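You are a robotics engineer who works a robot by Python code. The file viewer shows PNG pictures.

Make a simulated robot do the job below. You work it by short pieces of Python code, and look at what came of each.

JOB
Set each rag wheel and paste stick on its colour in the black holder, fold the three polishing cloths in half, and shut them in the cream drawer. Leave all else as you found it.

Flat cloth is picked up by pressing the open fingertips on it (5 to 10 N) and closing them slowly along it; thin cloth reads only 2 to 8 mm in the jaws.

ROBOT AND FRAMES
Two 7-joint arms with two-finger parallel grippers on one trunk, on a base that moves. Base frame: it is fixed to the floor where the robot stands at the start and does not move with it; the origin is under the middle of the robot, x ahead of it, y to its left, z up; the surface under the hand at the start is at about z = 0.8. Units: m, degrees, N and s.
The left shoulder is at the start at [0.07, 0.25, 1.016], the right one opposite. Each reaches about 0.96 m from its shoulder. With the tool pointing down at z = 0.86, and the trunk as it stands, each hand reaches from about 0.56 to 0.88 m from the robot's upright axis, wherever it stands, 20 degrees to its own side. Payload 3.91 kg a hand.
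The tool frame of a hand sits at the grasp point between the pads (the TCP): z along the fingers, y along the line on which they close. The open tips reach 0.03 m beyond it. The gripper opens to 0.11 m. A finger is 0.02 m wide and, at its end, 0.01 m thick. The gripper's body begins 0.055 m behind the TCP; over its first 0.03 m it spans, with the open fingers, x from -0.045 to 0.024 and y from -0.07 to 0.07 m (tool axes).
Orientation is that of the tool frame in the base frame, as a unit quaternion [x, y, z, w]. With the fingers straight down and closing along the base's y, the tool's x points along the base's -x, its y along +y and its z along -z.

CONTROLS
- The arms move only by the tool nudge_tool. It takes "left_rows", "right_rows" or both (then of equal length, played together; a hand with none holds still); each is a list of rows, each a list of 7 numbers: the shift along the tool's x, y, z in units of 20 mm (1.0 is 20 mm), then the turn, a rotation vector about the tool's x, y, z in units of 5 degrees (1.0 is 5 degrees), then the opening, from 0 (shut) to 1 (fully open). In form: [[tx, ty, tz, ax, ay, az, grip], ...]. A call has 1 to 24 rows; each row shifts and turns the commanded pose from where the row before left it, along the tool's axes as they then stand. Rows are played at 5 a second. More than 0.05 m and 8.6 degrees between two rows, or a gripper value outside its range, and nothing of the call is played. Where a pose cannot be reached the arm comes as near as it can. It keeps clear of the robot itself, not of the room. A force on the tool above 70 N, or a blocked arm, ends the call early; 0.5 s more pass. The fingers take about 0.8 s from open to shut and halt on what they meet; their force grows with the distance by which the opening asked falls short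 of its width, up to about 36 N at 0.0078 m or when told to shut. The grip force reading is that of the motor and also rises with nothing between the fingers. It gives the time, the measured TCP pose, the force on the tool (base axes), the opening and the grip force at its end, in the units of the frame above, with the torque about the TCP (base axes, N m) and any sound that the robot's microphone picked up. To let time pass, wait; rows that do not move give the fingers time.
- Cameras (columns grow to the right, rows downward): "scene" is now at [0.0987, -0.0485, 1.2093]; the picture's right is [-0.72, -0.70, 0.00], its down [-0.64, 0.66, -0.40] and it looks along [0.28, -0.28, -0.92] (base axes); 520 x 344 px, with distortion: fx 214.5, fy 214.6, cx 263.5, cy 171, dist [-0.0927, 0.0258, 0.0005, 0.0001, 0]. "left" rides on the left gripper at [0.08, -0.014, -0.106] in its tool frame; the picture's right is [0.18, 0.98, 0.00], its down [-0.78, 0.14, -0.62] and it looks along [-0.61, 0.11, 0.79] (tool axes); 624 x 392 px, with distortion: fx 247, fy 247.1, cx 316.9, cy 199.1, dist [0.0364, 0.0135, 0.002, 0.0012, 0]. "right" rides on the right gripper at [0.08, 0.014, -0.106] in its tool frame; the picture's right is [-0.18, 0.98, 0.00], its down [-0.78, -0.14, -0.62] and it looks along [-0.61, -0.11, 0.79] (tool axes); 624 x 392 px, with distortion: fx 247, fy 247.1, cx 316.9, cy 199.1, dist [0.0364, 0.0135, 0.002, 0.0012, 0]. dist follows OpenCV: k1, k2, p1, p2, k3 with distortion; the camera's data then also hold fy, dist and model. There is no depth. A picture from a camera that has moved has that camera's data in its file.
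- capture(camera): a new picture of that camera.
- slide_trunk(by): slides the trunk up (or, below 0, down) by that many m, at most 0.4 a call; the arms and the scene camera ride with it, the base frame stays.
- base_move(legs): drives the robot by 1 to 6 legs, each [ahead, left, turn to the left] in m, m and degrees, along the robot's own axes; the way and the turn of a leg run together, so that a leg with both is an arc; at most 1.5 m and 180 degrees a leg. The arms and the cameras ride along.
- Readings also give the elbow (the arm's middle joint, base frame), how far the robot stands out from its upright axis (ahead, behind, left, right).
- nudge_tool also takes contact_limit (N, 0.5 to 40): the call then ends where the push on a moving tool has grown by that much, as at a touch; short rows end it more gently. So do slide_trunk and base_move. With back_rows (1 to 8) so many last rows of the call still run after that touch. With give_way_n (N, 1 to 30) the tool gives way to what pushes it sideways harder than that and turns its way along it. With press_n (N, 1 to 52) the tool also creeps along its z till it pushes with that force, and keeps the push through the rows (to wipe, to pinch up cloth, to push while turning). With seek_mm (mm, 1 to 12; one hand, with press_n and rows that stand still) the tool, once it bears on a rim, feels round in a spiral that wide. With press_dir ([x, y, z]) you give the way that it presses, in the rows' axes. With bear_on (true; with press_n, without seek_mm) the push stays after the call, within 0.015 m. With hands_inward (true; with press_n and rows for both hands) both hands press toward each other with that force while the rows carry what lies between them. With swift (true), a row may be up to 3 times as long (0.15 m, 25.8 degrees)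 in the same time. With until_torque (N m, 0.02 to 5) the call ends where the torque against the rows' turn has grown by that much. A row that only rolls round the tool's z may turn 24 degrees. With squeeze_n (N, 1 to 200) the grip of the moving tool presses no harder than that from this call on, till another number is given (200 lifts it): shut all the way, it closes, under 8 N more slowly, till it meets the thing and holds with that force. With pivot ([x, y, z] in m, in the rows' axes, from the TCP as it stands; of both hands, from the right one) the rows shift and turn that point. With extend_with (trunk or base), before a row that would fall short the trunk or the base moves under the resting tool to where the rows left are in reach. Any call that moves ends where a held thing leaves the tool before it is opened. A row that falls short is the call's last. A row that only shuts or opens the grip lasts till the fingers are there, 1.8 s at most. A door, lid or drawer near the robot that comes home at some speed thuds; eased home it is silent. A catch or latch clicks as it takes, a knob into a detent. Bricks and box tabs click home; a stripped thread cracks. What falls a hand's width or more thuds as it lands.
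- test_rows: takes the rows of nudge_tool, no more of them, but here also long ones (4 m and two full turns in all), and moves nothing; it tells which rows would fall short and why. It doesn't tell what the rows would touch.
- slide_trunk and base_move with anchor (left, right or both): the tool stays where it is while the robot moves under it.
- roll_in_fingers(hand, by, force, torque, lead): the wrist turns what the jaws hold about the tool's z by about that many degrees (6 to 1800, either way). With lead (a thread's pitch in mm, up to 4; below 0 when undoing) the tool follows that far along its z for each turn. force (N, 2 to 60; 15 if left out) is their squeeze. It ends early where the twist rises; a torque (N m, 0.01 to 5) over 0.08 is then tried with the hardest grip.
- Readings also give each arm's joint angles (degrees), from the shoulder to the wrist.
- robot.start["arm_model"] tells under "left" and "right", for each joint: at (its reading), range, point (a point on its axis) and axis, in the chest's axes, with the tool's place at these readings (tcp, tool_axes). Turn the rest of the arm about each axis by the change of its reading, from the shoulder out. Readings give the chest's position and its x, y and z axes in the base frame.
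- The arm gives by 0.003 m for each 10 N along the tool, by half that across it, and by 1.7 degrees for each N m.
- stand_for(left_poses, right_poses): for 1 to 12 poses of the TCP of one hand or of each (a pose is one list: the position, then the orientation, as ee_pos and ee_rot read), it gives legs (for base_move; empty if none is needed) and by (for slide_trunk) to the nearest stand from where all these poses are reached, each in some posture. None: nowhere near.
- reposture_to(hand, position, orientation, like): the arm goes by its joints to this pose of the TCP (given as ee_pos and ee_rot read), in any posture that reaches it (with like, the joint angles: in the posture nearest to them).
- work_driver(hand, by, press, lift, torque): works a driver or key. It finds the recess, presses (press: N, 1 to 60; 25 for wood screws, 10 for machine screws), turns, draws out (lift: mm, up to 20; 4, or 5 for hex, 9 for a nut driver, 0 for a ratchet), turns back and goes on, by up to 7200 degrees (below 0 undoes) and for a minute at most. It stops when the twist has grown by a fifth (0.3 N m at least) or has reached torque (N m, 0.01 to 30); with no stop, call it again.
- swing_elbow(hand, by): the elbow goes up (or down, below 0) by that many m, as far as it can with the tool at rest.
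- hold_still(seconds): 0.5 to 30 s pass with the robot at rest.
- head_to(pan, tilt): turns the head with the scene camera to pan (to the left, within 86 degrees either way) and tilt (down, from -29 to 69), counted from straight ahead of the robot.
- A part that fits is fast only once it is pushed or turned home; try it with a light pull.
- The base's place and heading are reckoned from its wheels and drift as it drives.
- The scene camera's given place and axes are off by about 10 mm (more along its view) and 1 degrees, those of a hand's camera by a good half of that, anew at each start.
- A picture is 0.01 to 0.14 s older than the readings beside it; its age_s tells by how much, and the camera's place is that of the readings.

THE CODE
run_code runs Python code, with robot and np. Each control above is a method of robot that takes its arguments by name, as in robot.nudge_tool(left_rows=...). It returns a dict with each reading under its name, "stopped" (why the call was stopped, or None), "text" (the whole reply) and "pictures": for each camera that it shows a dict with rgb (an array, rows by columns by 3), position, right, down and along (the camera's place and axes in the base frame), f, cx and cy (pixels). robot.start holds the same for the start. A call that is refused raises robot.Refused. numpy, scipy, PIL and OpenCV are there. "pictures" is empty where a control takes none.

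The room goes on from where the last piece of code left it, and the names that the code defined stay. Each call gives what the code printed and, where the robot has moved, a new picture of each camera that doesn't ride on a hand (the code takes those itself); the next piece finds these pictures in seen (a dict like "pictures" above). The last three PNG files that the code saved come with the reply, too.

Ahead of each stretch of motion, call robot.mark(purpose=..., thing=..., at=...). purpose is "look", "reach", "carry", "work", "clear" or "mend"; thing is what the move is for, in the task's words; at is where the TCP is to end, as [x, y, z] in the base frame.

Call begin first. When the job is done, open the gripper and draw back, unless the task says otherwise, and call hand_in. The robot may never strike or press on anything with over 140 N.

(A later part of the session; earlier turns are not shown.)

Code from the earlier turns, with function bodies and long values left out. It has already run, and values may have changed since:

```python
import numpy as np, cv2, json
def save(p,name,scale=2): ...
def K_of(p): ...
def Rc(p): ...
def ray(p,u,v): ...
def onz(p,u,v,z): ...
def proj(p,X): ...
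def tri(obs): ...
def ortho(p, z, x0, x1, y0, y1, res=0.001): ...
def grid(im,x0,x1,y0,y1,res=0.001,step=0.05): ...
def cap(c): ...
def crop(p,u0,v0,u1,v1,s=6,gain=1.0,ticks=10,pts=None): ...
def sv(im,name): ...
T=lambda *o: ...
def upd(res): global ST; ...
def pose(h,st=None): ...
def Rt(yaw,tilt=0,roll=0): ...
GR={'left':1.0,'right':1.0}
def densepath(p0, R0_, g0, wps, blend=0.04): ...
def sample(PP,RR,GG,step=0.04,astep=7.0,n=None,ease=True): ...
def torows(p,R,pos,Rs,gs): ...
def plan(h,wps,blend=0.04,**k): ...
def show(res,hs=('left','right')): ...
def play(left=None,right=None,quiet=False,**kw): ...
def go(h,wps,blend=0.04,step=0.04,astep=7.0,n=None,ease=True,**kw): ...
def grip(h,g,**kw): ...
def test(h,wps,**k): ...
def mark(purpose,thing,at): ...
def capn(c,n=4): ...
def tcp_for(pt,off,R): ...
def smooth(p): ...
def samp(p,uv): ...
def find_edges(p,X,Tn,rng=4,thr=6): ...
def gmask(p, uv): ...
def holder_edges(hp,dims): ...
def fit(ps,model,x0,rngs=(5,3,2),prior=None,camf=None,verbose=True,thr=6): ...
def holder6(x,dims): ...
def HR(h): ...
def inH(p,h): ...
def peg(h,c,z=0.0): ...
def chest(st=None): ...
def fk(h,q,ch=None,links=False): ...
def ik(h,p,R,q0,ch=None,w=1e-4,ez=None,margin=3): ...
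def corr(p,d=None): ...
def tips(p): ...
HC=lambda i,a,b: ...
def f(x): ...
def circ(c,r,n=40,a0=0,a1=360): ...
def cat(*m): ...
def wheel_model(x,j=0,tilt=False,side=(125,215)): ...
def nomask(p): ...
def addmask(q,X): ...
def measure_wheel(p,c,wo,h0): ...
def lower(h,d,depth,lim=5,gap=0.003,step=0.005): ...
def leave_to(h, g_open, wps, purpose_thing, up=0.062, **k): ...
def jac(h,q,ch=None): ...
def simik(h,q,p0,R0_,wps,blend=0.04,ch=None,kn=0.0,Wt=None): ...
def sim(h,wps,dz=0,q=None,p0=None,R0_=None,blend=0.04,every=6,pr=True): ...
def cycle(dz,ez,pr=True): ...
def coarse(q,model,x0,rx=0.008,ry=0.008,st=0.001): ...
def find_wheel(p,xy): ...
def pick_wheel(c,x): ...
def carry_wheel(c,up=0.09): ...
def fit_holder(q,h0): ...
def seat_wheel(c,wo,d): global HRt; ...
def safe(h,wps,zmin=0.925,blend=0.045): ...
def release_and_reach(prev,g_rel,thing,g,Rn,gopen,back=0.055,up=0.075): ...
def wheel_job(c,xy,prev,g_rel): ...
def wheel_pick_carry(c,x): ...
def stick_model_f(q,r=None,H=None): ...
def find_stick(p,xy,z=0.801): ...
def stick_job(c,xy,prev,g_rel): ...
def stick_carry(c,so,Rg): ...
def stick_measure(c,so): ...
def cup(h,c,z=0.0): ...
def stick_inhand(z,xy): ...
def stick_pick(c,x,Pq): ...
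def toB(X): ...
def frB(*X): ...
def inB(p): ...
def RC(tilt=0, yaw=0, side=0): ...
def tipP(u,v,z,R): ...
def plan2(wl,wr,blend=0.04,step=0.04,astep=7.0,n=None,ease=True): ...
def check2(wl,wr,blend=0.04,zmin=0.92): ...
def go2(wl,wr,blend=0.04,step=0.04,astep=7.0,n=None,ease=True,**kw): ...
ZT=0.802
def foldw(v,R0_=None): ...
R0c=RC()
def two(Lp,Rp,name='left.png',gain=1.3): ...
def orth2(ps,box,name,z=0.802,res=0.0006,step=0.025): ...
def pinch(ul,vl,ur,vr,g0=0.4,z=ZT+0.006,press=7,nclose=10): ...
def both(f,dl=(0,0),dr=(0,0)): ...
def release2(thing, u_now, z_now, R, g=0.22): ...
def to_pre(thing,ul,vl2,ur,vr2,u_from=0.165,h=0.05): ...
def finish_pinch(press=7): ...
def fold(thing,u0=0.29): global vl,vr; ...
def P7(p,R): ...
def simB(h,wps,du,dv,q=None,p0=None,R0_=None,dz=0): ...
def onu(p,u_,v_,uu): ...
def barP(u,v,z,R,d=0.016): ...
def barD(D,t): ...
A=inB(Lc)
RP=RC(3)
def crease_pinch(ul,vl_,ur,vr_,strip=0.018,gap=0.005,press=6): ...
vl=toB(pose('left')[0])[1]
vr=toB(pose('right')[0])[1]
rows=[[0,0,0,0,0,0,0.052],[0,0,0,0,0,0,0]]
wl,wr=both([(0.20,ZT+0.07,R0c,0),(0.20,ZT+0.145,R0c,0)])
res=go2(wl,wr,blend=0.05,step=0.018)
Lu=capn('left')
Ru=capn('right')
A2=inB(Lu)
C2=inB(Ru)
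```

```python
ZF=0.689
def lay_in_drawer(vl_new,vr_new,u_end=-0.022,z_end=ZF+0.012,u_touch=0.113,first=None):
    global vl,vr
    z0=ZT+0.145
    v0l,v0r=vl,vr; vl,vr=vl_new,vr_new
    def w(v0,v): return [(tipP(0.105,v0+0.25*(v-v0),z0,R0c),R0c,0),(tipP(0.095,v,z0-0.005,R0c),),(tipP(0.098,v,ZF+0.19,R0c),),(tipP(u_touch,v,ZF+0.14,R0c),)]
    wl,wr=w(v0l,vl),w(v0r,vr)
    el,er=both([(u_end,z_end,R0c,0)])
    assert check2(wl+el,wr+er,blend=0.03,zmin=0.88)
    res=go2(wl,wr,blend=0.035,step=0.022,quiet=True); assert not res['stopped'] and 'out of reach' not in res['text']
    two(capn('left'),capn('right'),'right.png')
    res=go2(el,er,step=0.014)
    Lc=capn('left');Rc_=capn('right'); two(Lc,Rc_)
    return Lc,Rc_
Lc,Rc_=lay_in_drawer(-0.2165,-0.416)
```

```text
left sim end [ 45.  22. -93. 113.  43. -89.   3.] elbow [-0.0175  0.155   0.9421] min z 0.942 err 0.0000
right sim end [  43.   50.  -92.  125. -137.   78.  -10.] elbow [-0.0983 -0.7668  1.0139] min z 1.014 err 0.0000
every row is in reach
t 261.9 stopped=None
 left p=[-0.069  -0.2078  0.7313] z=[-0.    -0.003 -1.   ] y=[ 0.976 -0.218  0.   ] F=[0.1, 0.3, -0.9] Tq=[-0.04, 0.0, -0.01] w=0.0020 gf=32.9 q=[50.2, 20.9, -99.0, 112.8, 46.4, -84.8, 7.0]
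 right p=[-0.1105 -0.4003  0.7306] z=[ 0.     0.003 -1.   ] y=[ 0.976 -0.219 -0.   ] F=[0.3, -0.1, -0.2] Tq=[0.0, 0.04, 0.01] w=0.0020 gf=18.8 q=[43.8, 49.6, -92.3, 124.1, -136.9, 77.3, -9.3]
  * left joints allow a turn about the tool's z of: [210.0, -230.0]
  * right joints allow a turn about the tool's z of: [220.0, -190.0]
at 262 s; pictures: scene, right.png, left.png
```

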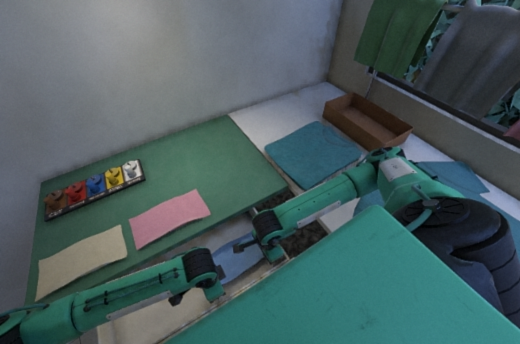

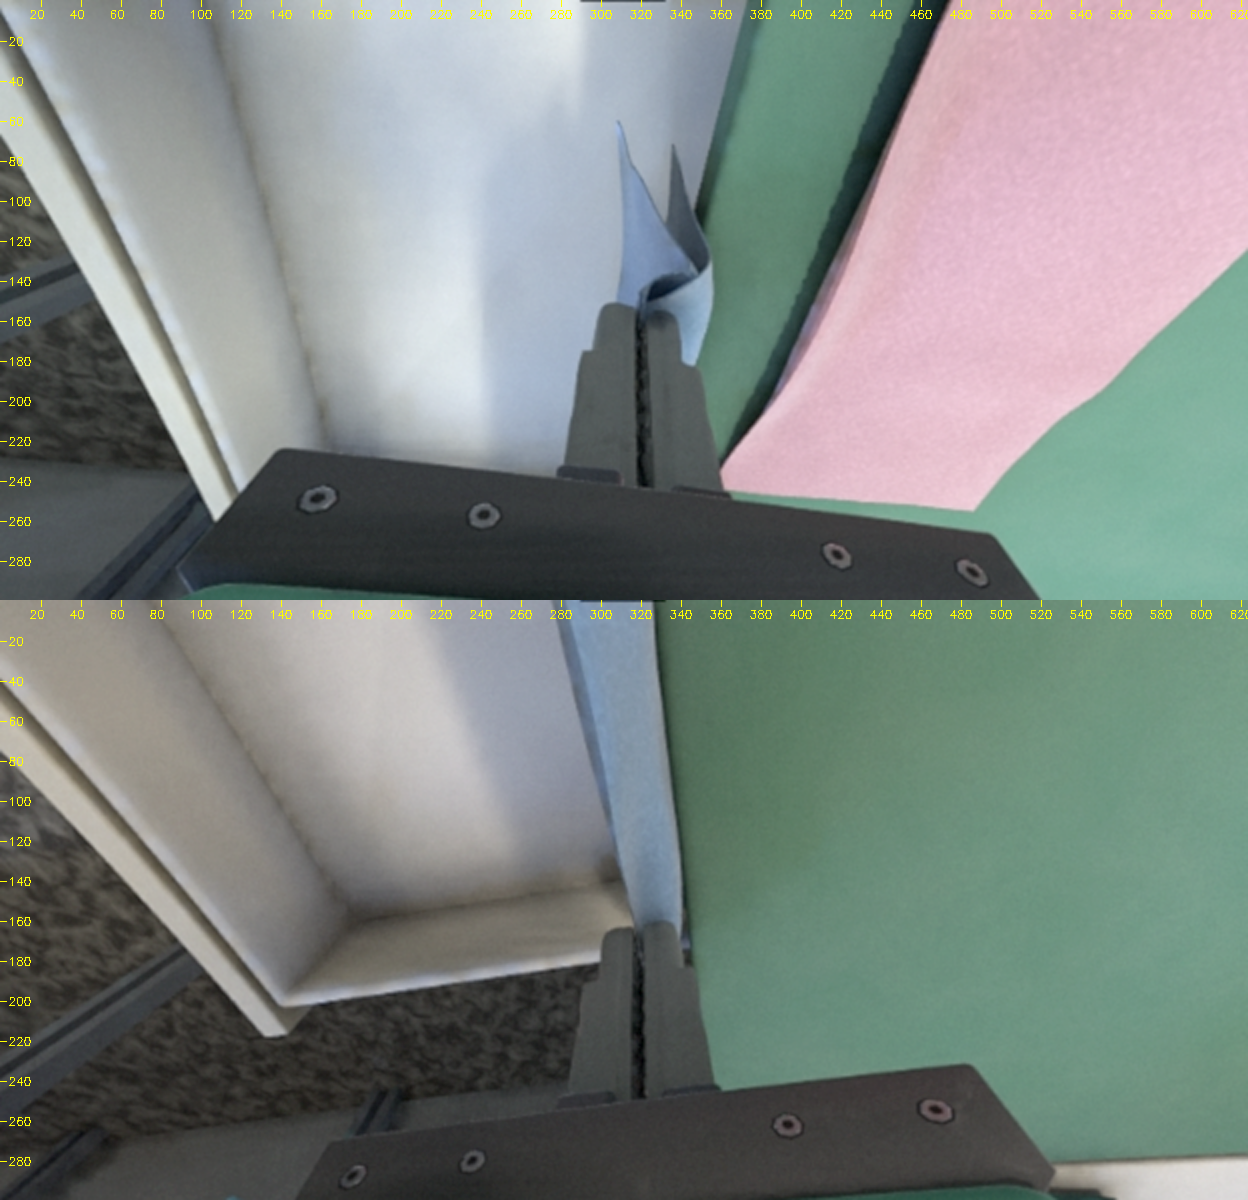

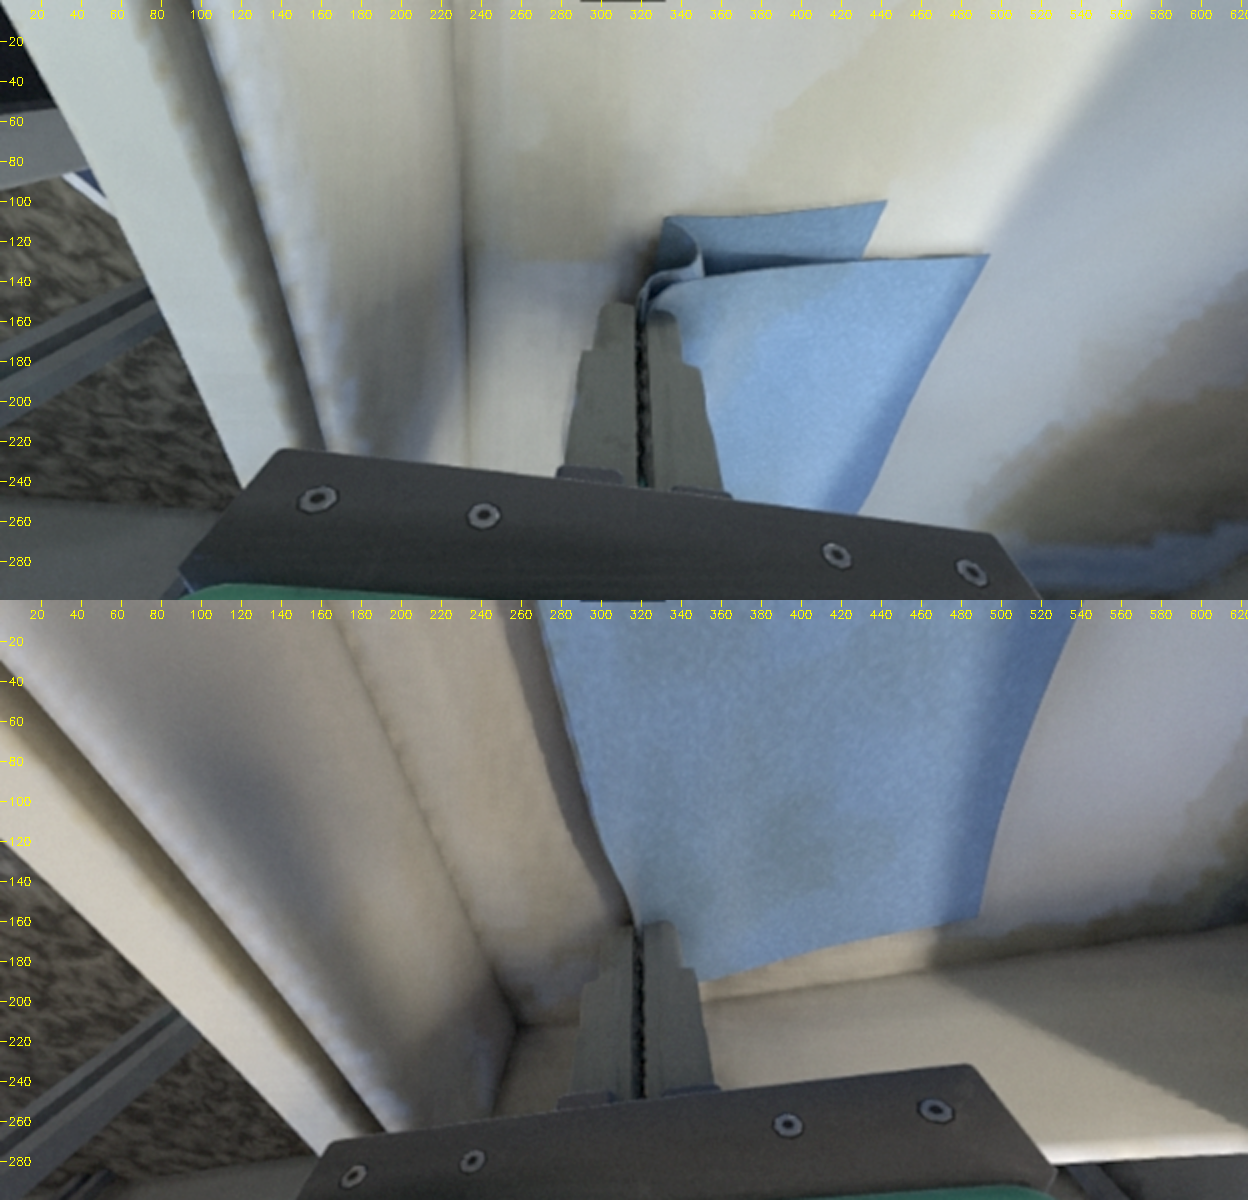

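```python
orth2([Lc,Rc_],(-0.11,0.19,-0.5,-0.1),'right.png',z=0.692)
sv(crop(Lc,280,70,520,200,5,1.2,10),'left.png')
A3=inB(Lc); print(onz(A3,443,99.5,0.692),onz(A3,494,126.5,0.692),onz(A3,332,107,0.692))
C3=inB(Rc_); print(onz(C3,490,158,0.692))
print('floor corner R');T((C3,259,213),(inB(Ru),95,5)) if False else None
```

```text
[ 0.0403 -0.1671  0.692 ] [ 0.0771 -0.1767  0.692 ] [-0.0199 -0.1814  0.692 ]
[ 0.0889 -0.4296  0.692 ]
floor corner R
at 262 s; pictures: right.png, left.png
```

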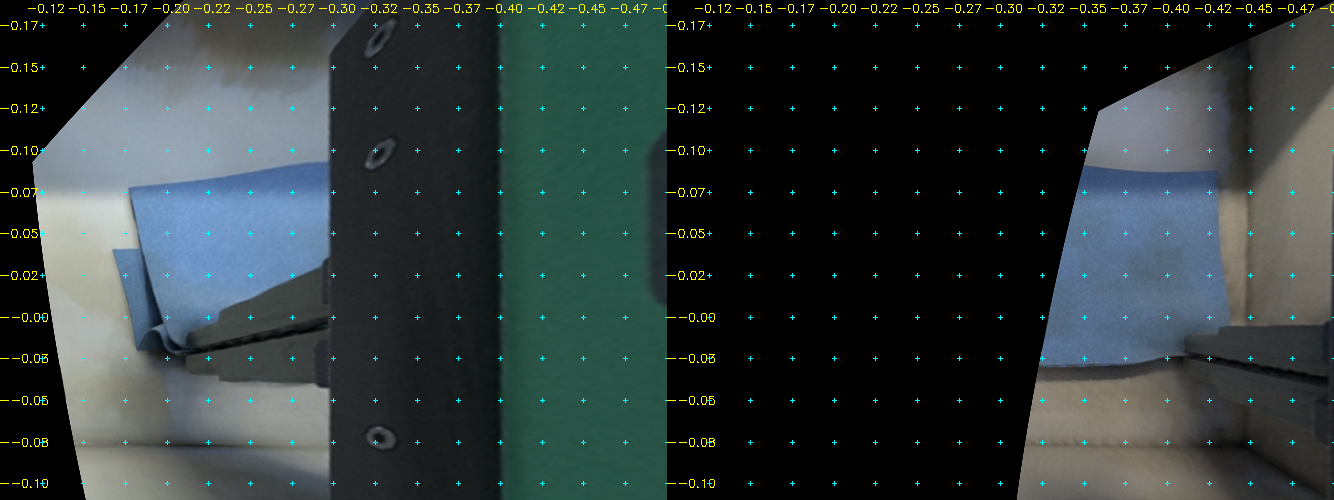

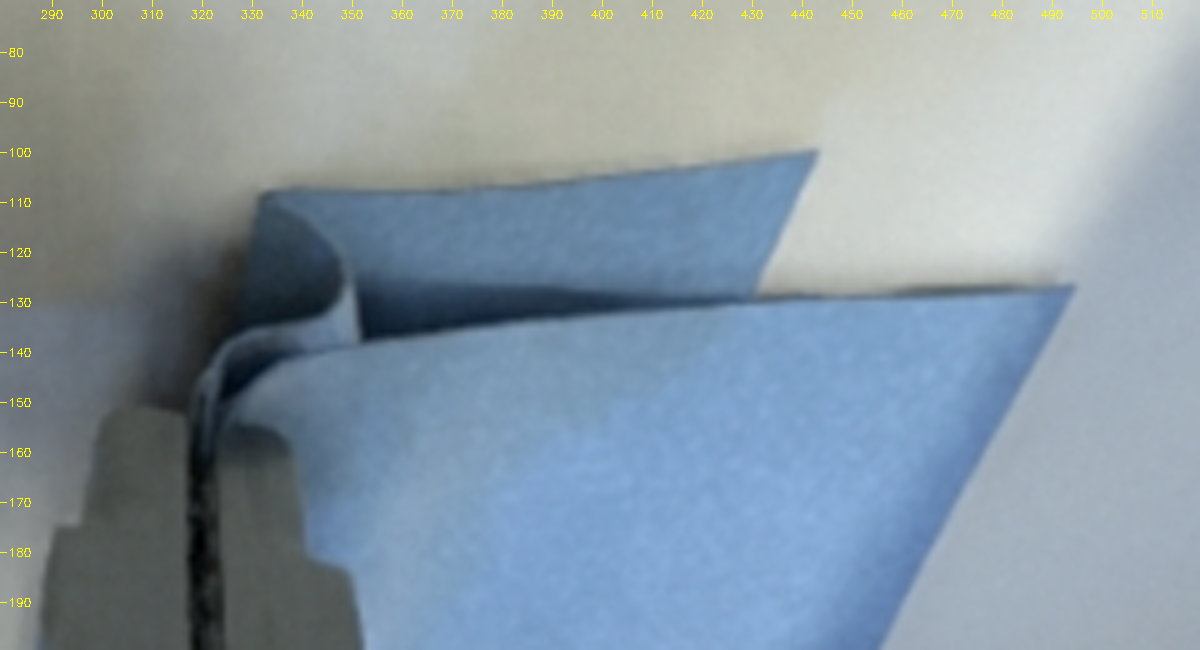

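```python
wl,wr=both([(-0.04,ZF+0.02,R0c,0),(-0.059,ZF+0.014,R0c,0)])
assert check2(wl,wr,zmin=0.88)
res=go2(wl,wr,step=0.008,blend=0.02)
Lc=capn('left');Rc_=capn('right'); two(Lc,Rc_)
orth2([Lc,Rc_],(-0.11,0.19,-0.5,-0.1),'right.png',z=0.692)
```

```text
left sim end [  48.   21. -101.  117.   44.  -87.   11.] elbow [-0.0018  0.1487  0.9578] min z 0.958 err 0.0000
right sim end [  41.   51.  -94.  128. -141.   79.   -6.] elbow [-0.1111 -0.7713  1.0135] min z 1.013 err 0.0000
every row is in reach
t 263.9 stopped=None
 left p=[-0.1039 -0.1987  0.7327] z=[-0.006  0.001 -1.   ] y=[ 0.977 -0.214 -0.006] F=[0.3, -0.2, -0.8] Tq=[0.0, 0.02, -0.01] w=0.0020 gf=32.7 q=[48.9, 20.6, -101.3, 116.5, 44.1, -86.5, 11.7]
 right p=[-0.1471 -0.3949  0.7325] z=[ 0.     0.003 -1.   ] y=[ 0.976 -0.219 -0.   ] F=[0.4, 0.2, -0.1] Tq=[-0.02, 0.05, 0.01] w=0.0020 gf=18.9 q=[41.1, 51.2, -93.7, 128.5, -141.1, 78.4, -6.1]
  * left joints allow a turn about the tool's z of: [220.0, -230.0]
  * right joints allow a turn about the tool's z of: [220.0, -200.0]
at 264 s; pictures: scene, left.png, right.png
```

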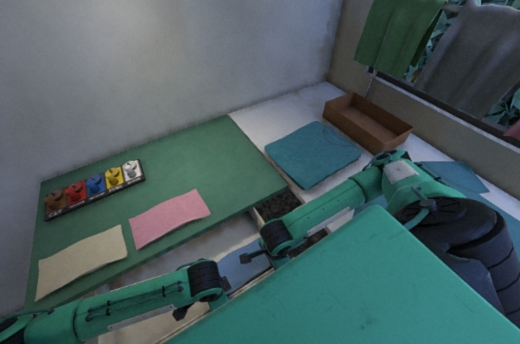

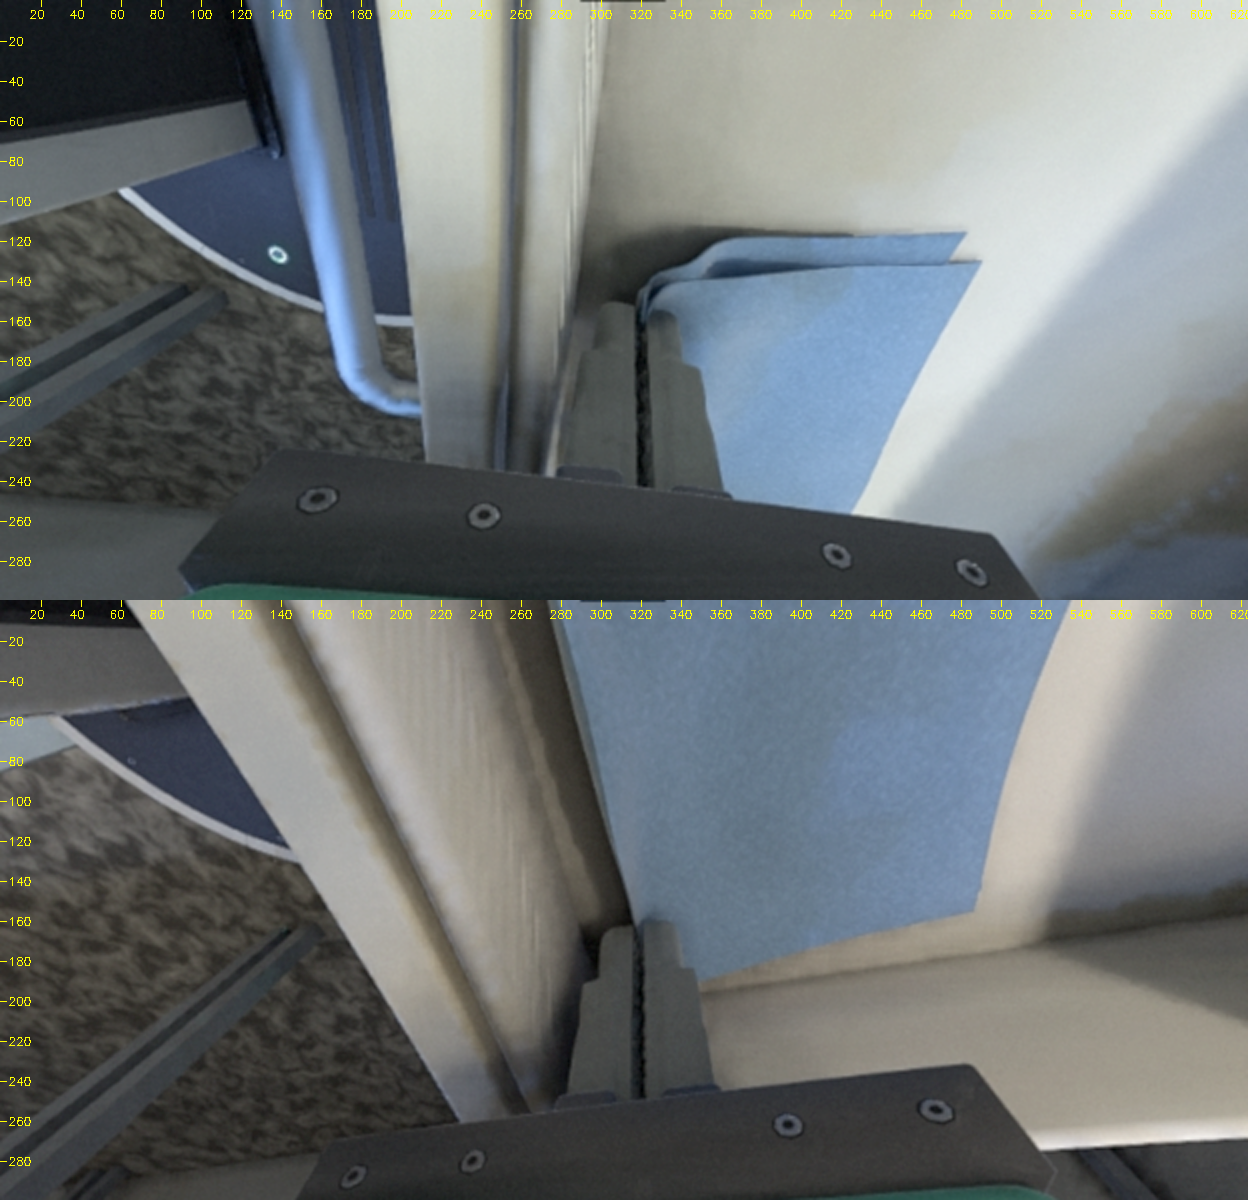

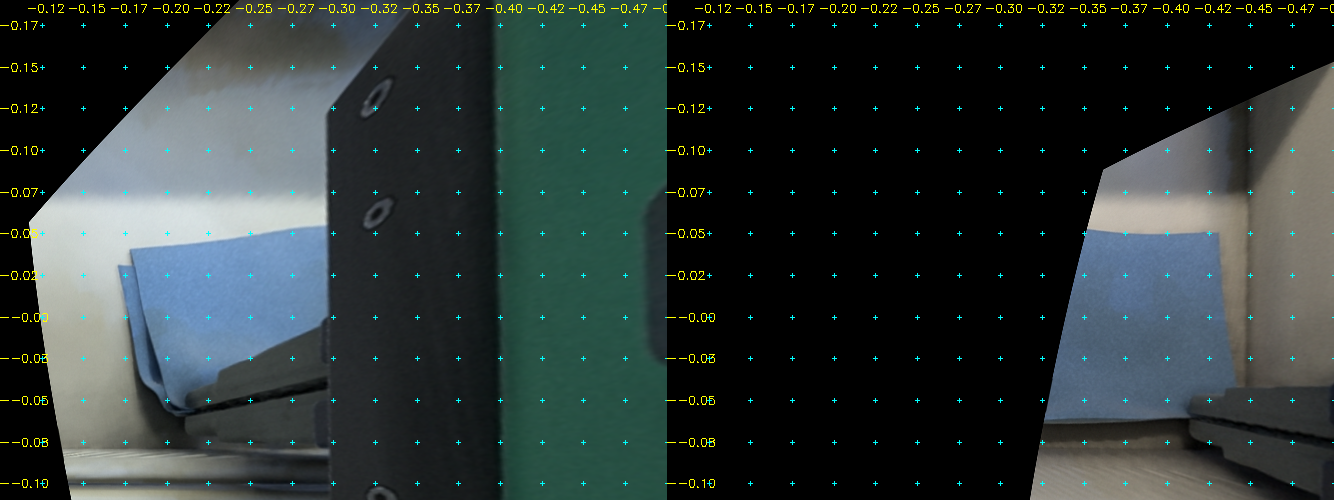

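```python
wl,wr=both([(-0.047,ZF+0.016,R0c,0.2)])
mark("clear","blue polishing cloth",wl[0][0]+[0,0,0.12])
go2(wl,wr,n=2,ease=False,quiet=True)
wl,wr=both([(-0.047,ZF+0.06,R0c,0.2),(-0.01,ZF+0.135,R0c,0.2)])
assert check2(wl,wr,zmin=0.88)
res=go2(wl,wr,step=0.022,blend=0.03)
Lc=capn('left');Rc_=capn('right'); two(Lc,Rc_)
orth2([Lc,Rc_],(-0.11,0.19,-0.5,-0.1),'right.png',z=0.692)
```

```text
left sim end [ 59.  21. -91. 123.  59. -96.  11.] elbow [0.0424 0.1498 1.0173] min z 0.967 err 0.0000
right sim end [  54.   53.  -85.  136. -122.   89.   -8.] elbow [-0.0784 -0.7794  1.0626] min z 1.017 err 0.0000
every row is in reach
t 266.9 stopped=None
 left p=[-0.0572 -0.2093  0.854 ] z=[ 0.005  0.004 -1.   ] y=[ 0.977 -0.214  0.004] F=[0.1, 0.0, -0.9] Tq=[-0.01, 0.02, 0.0] w=0.0222 gf=0.1 q=[58.5, 20.7, -90.4, 123.4, 58.5, -96.6, 11.3]
 right p=[-0.0993 -0.4041  0.854 ] z=[ 0.001 -0.002 -1.   ] y=[ 0.977 -0.214  0.002] F=[0.1, 0.1, -0.2] Tq=[-0.03, 0.03, 0.01] w=0.0218 gf=0.0 q=[53.7, 52.6, -85.0, 136.1, -122.7, 89.1, -7.5]
  * left joints allow a turn about the tool's z of: [200.0, -170.0]
  * right joints allow a turn about the tool's z of: [200.0, -190.0]
at 267 s; pictures: scene, left.png, right.png
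```

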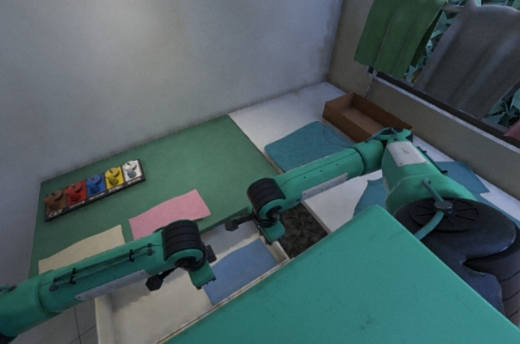

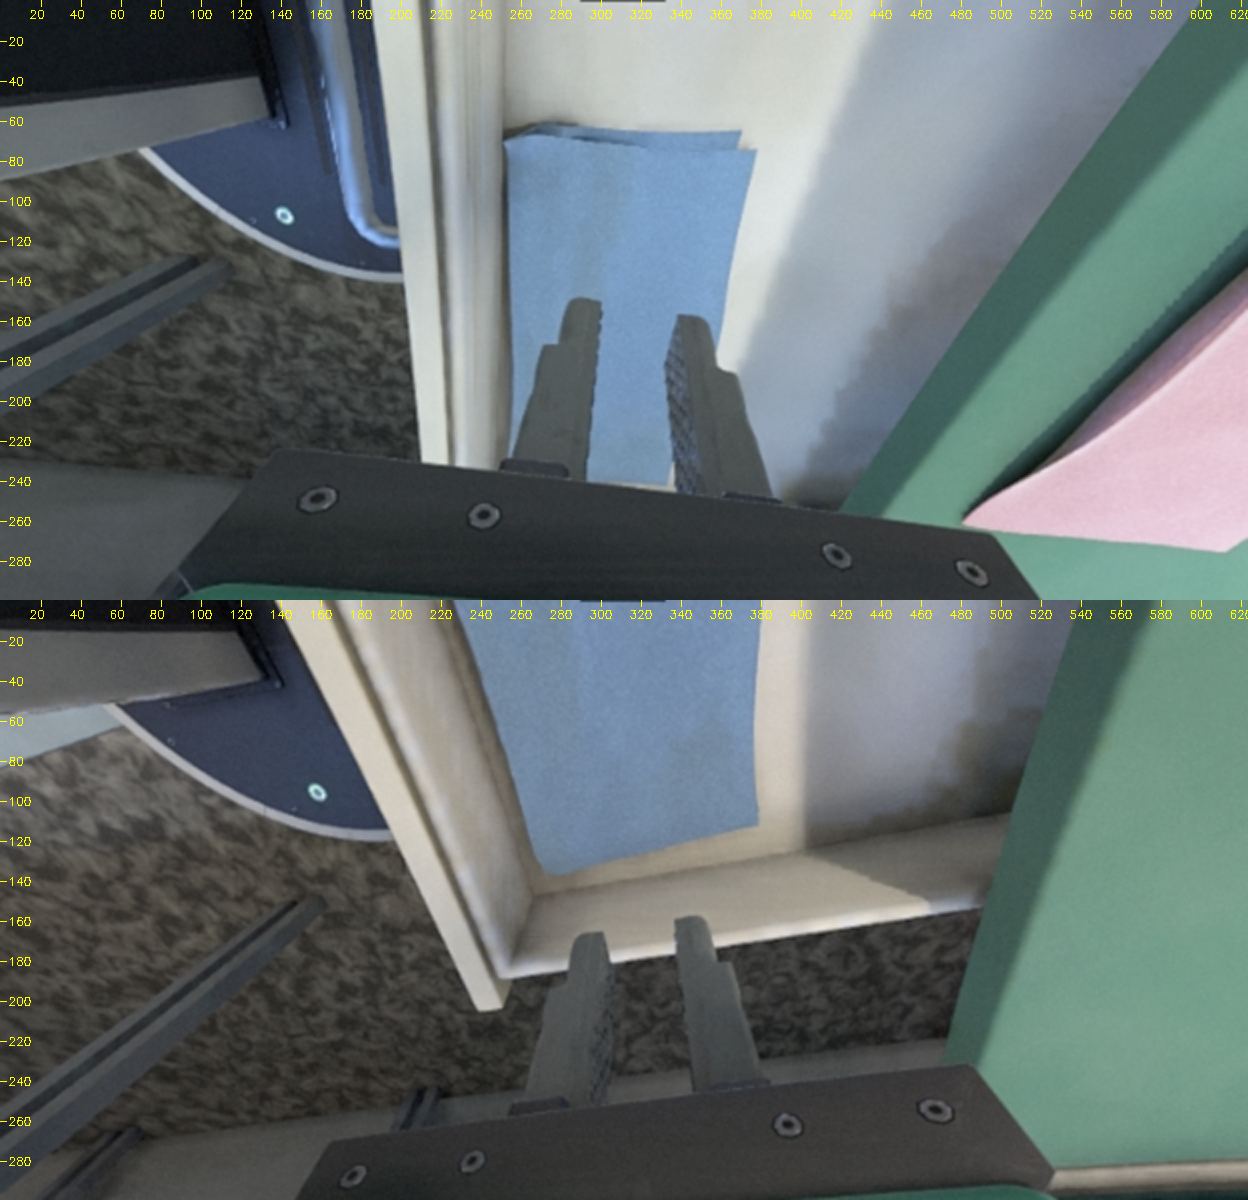

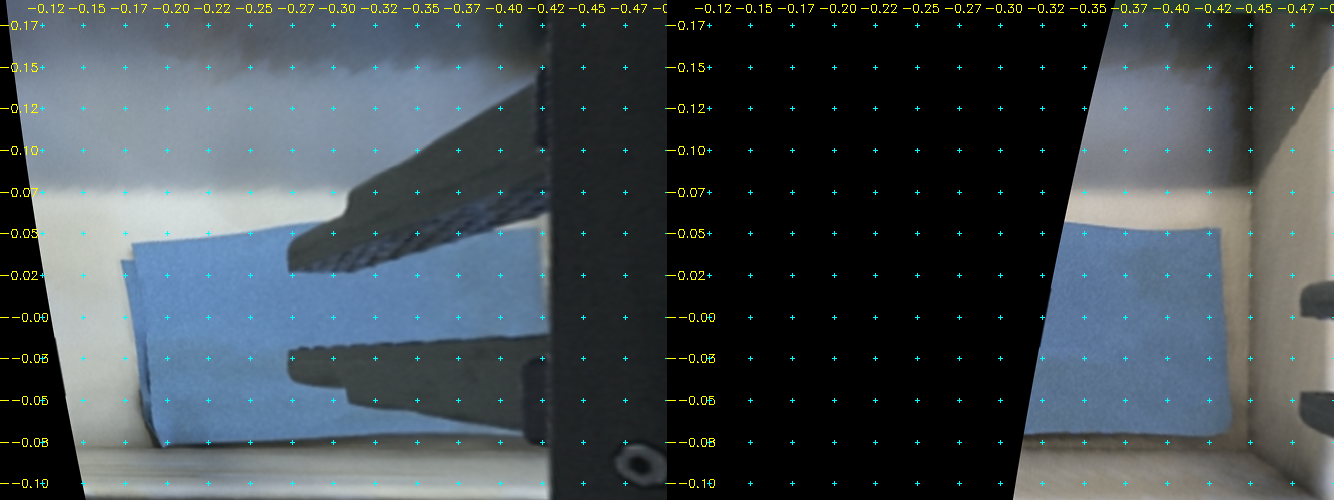

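```python
def to_crease(thing,ul,vl2,ur,vr2):
    cl=toB(pose('left')[0]);cr=toB(pose('right')[0])
    wl=[(tipP(0.10,(cl[1]+2*vl2)/3,ZT+0.06,R0c),R0c,0.22),(tipP(ul,vl2,ZT+0.04,R0c),R0c,0.22)]
    wr=[(tipP(0.10,(cr[1]+2*vr2)/3,ZT+0.06,R0c),R0c,0.22),(tipP(ur,vr2,ZT+0.04,R0c),R0c,0.22)]
    assert check2(wl,wr)
    mark("reach",thing,tipP(ul,vl2,ZT,R0c))
    go2(wl,wr,blend=0.06)
    return capn('left'),capn('right')
Lc,Rc_=to_crease("pink polishing cloth",0.173,-0.086,0.173,-0.279)
two(Lc,Rc_); orth2([Lc,Rc_],(0.05,0.35,-0.38,0.02),'right.png',z=0.805)
```

```text
left sim end [ 66.  37. -83. 107.  70. -88. -21.] elbow [0.0195 0.2525 1.0813] min z 1.018 err 0.0000
right sim end [  64.   25.  -80.  101. -113.   92.  -17.] elbow [ 0.0478 -0.6274  1.0562] min z 1.056 err 0.0000
every row is in reach
t 269.6 stopped=None
 left p=[ 0.1506 -0.1225  0.871 ] z=[-0.    -0.003 -1.   ] y=[ 0.977 -0.214  0.   ] F=[0.1, 0.0, -0.6] Tq=[-0.01, 0.01, 0.0] w=0.0222 gf=0.1 q=[65.9, 37.1, -82.7, 106.8, 69.3, -88.1, -21.0]
 right p=[ 0.1093 -0.3097  0.8718] z=[ 0.002  0.001 -1.   ] y=[ 0.977 -0.214  0.001] F=[0.3, 0.0, -0.1] Tq=[-0.01, 0.05, 0.01] w=0.0250 gf=0.1 q=[63.9, 25.5, -80.3, 101.7, -113.5, 92.5, -16.6]
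  * left joints allow a turn about the tool's z of: [150.0, -210.0]
  * right joints allow a turn about the tool's z of: [200.0, -160.0]
at 270 s; pictures: scene, left.png, right.png
```

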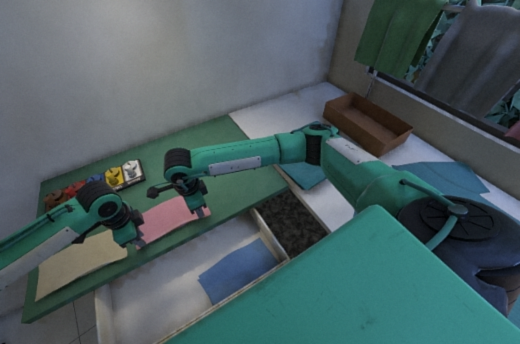

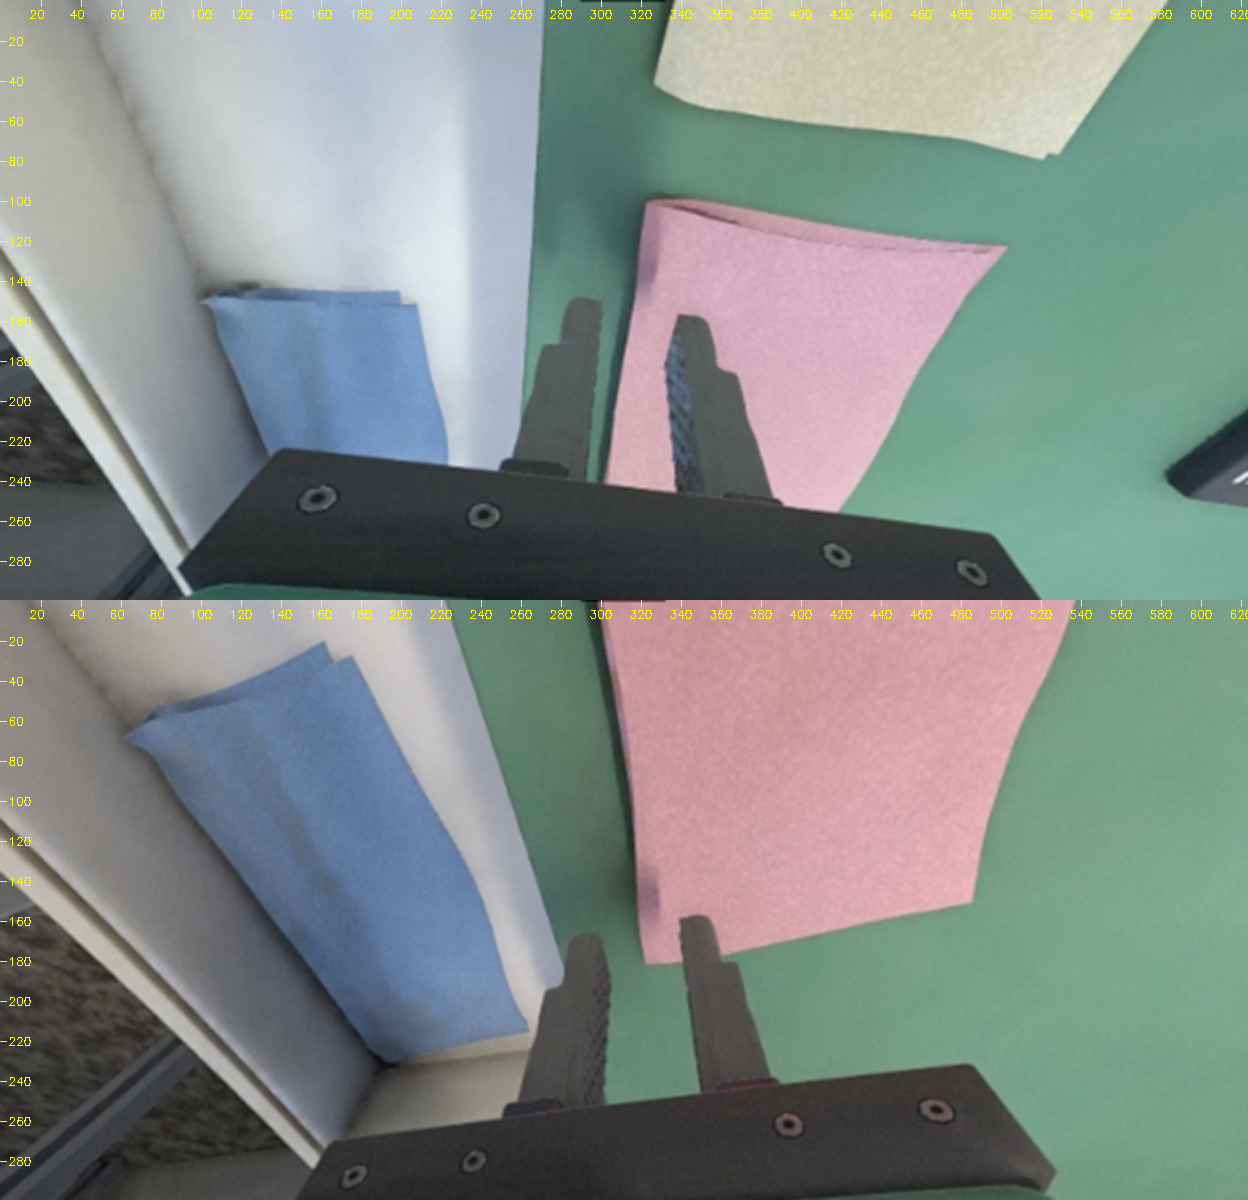

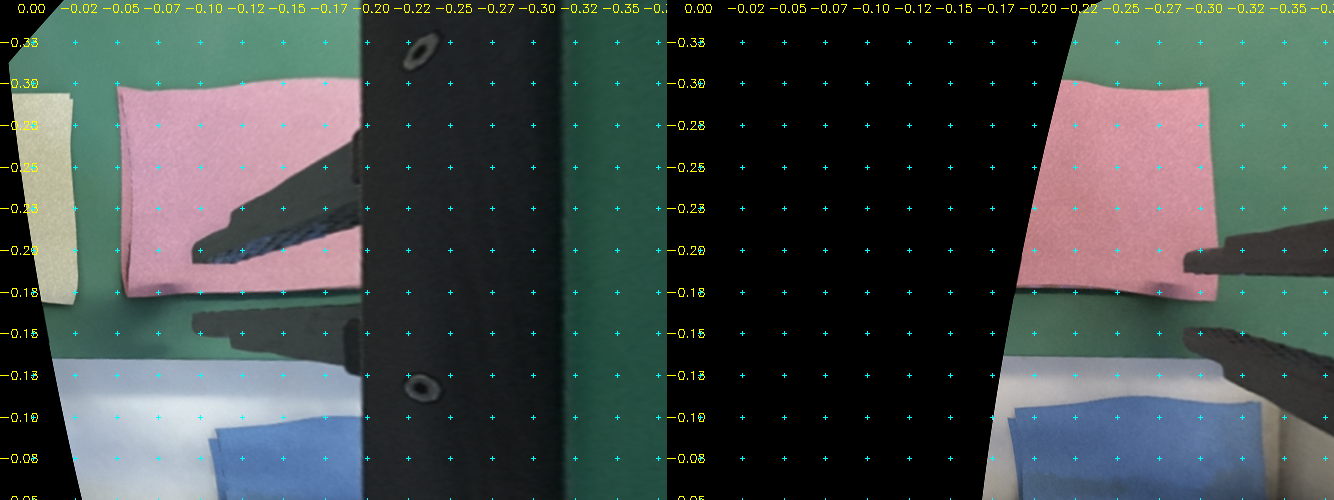

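```python
def crease_pinch(ul,vl_,ur,vr_,strip=0.0135,gap=0.005,press=6):
    w=strip+gap; g0=w/0.11; off=strip-w/2
    a,b=plan2([(tipP(ul+off,vl_,ZT+0.008,RP),RP,g0)],[(tipP(ur+off,vr_,ZT+0.008,RP),RP,g0)],step=0.018)
    for r_ in a+b: r_[6]=g0
    play(left=a,right=b,quiet=True)
    n=4; sh=(w-0.002)/2/0.02/n
    rows=[[0,0,0,0,0,0,g0]]*4+[[0,sh,0,0,0,0,float(g)] for g in np.linspace(g0,0,n+1)[1:]]+[[0,0,0,0,0,0,0]]*2
    return play(left=rows,right=rows,press_n=press,squeeze_n=200)
res=crease_pinch(0.1735,-0.086,0.172,-0.279)
Lc=capn('left');Rc_=capn('right')
sv(np.concatenate([crop(Lc,220,60,540,240,4,1.3,20),crop(Rc_,220,60,540,240,4,1.3,20)],0),'left.png')
orth2([Lc,Rc_],(0.05,0.35,-0.38,0.02),'right.png',z=0.805)
```

```text
t 272.9 stopped=None
 left p=[ 0.1608 -0.123   0.8321] z=[ 0.047 -0.011 -0.999] y=[ 0.975 -0.216  0.048] F=[-4.6, 0.2, 6.4] Tq=[0.02, 0.14, 0.02] w=0.0023 gf=4.5 q=[63.0, 36.3, -84.4, 103.7, 63.7, -83.8, -22.2]
 right p=[ 0.1184 -0.3101  0.8321] z=[ 0.044 -0.013 -0.999] y=[ 0.976 -0.211  0.046] F=[-3.7, 2.7, 6.5] Tq=[-0.01, 0.12, -0.03] w=0.0020 gf=36.6 q=[61.7, 24.8, -82.8, 98.6, -118.8, 88.0, -17.8]
  * left_mean force: [-3.8, 0.8, 5.52]
  * right_mean force: [-3.21, 1.67, 5.69]
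  * left joints allow a turn about the tool's z of: [150.0, -220.0]
  * right joints allow a turn about the tool's z of: [220.0, -160.0]
at 273 s; pictures: scene, left.png, right.png
```

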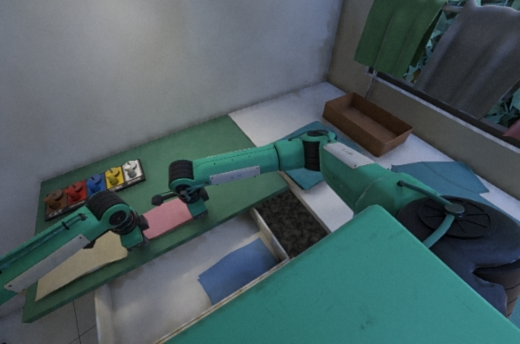

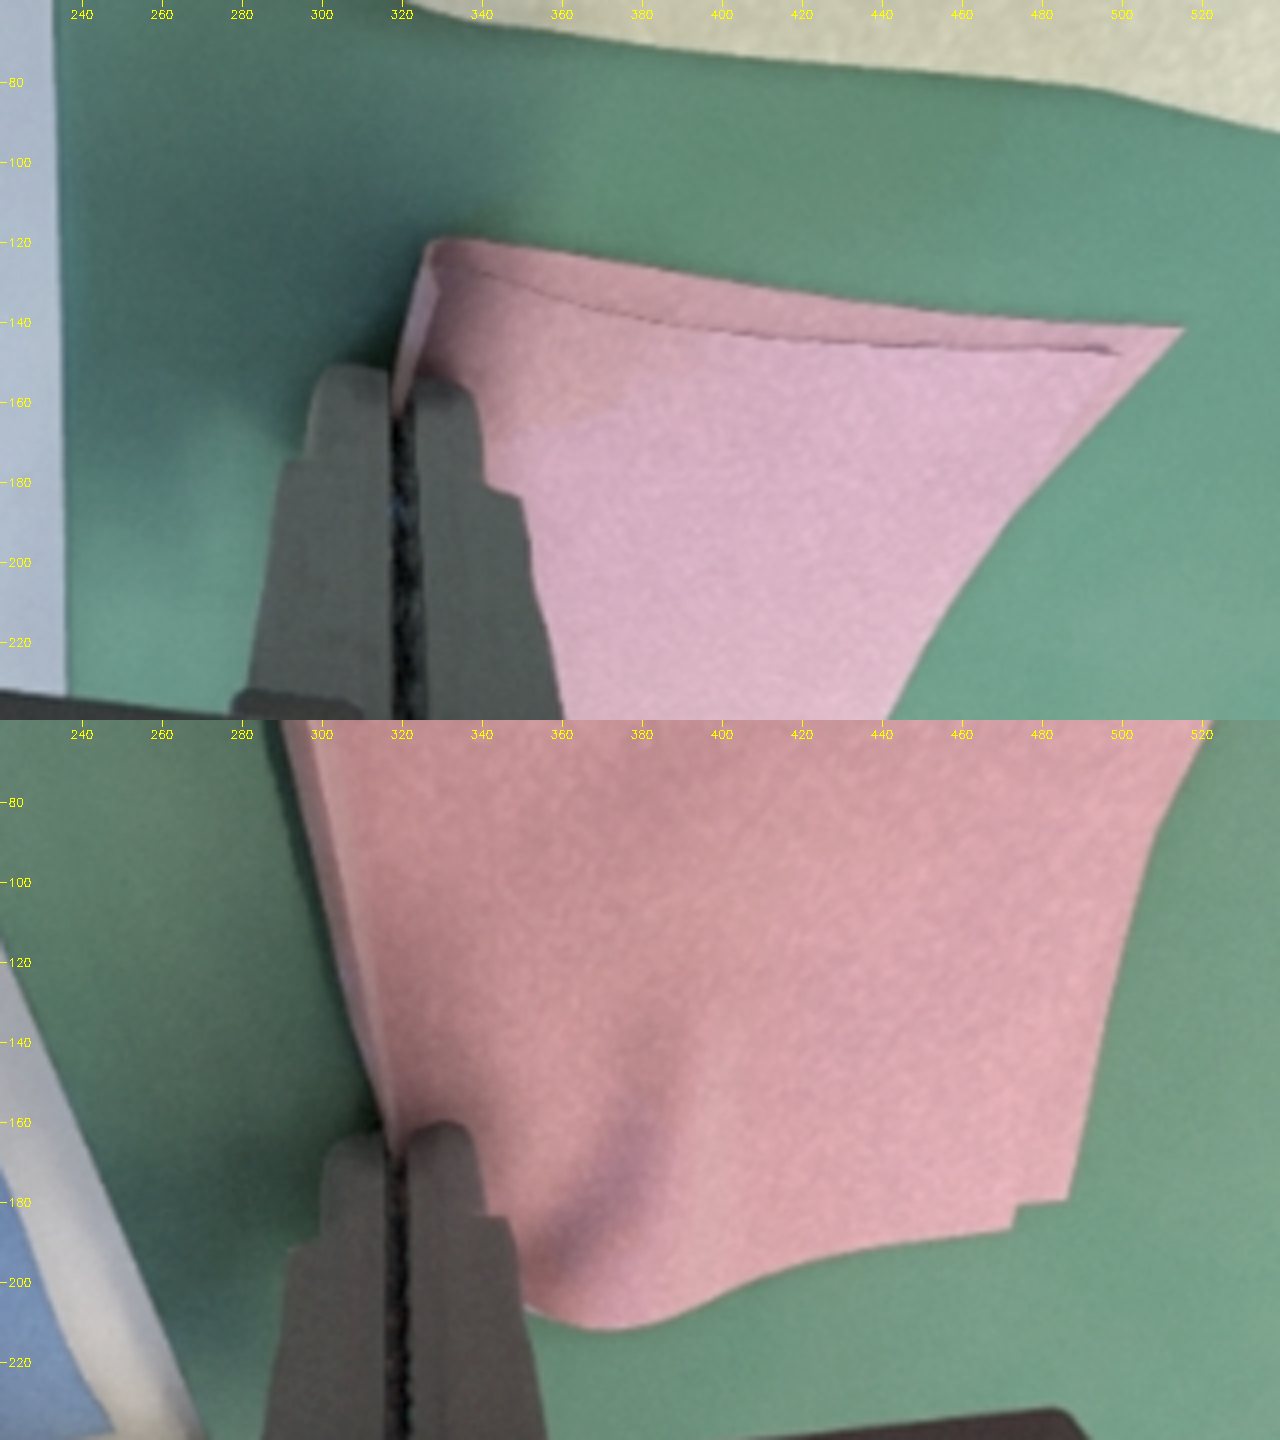

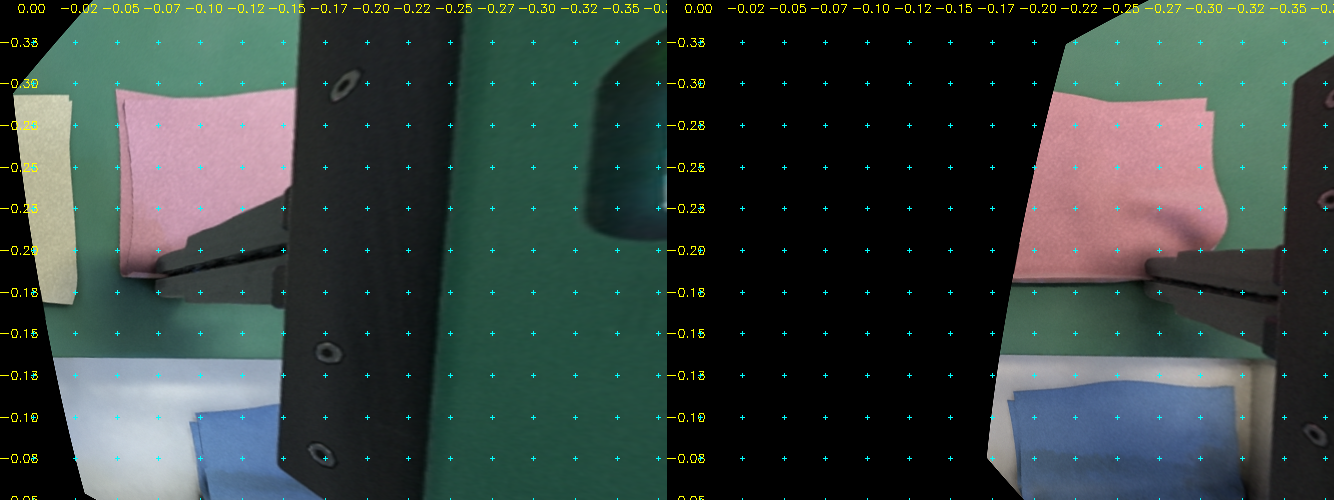

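```python
res=play(left=[[0,0,0,0,0,0,0]],squeeze_n=20)
sv(crop(capn('left'),220,60,540,240,4,1.3,20),'left.png')
```

```text
t 273.6 stopped=None
 left p=[ 0.1611 -0.1231  0.8321] z=[ 0.052 -0.01  -0.999] y=[ 0.975 -0.215  0.052] F=[-3.7, 1.8, 6.3] Tq=[0.06, 0.07, 0.02] w=0.0020 gf=22.4 q=[63.0, 36.3, -84.4, 103.7, 63.5, -83.8, -22.1]
  * left_mean force: [-4.36, 0.42, 6.27]
  * right_mean force: [-3.18, 2.66, 6.08]
  * left joints allow a turn about the tool's z of: [150.0, -220.0]
at 274 s; pictures: scene, left.png
```

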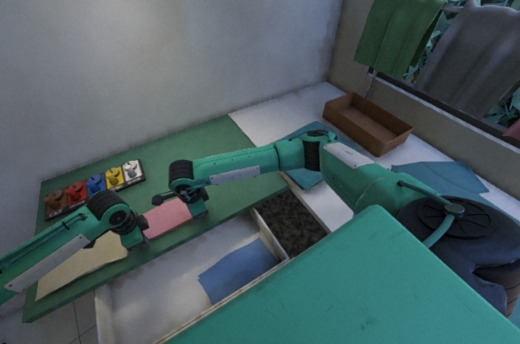

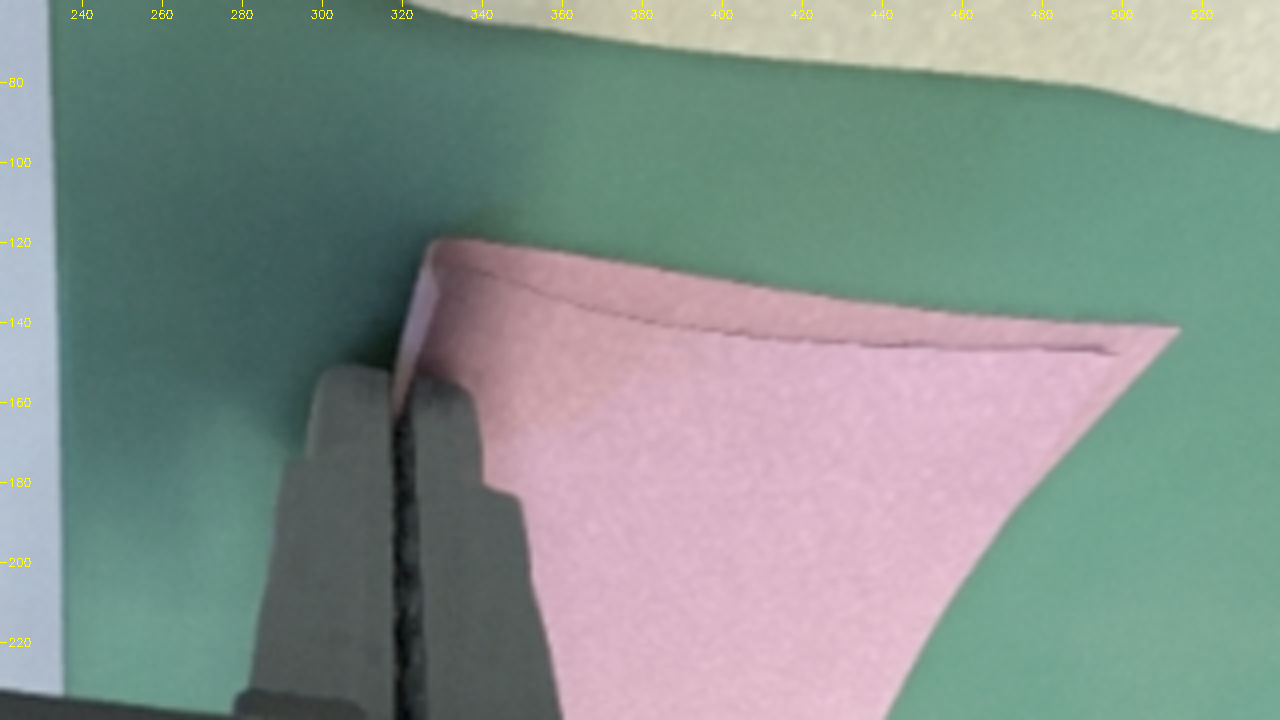

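```python
print(toB(pose('left')[0]), toB(pose('right')[0]), GR)
```

```text
[ 0.1838 -0.0856  0.8321] [ 0.1822 -0.2774  0.8321] {'left': 0, 'right': 0}
at 274 s; pictures: none, as the robot has not moved
```

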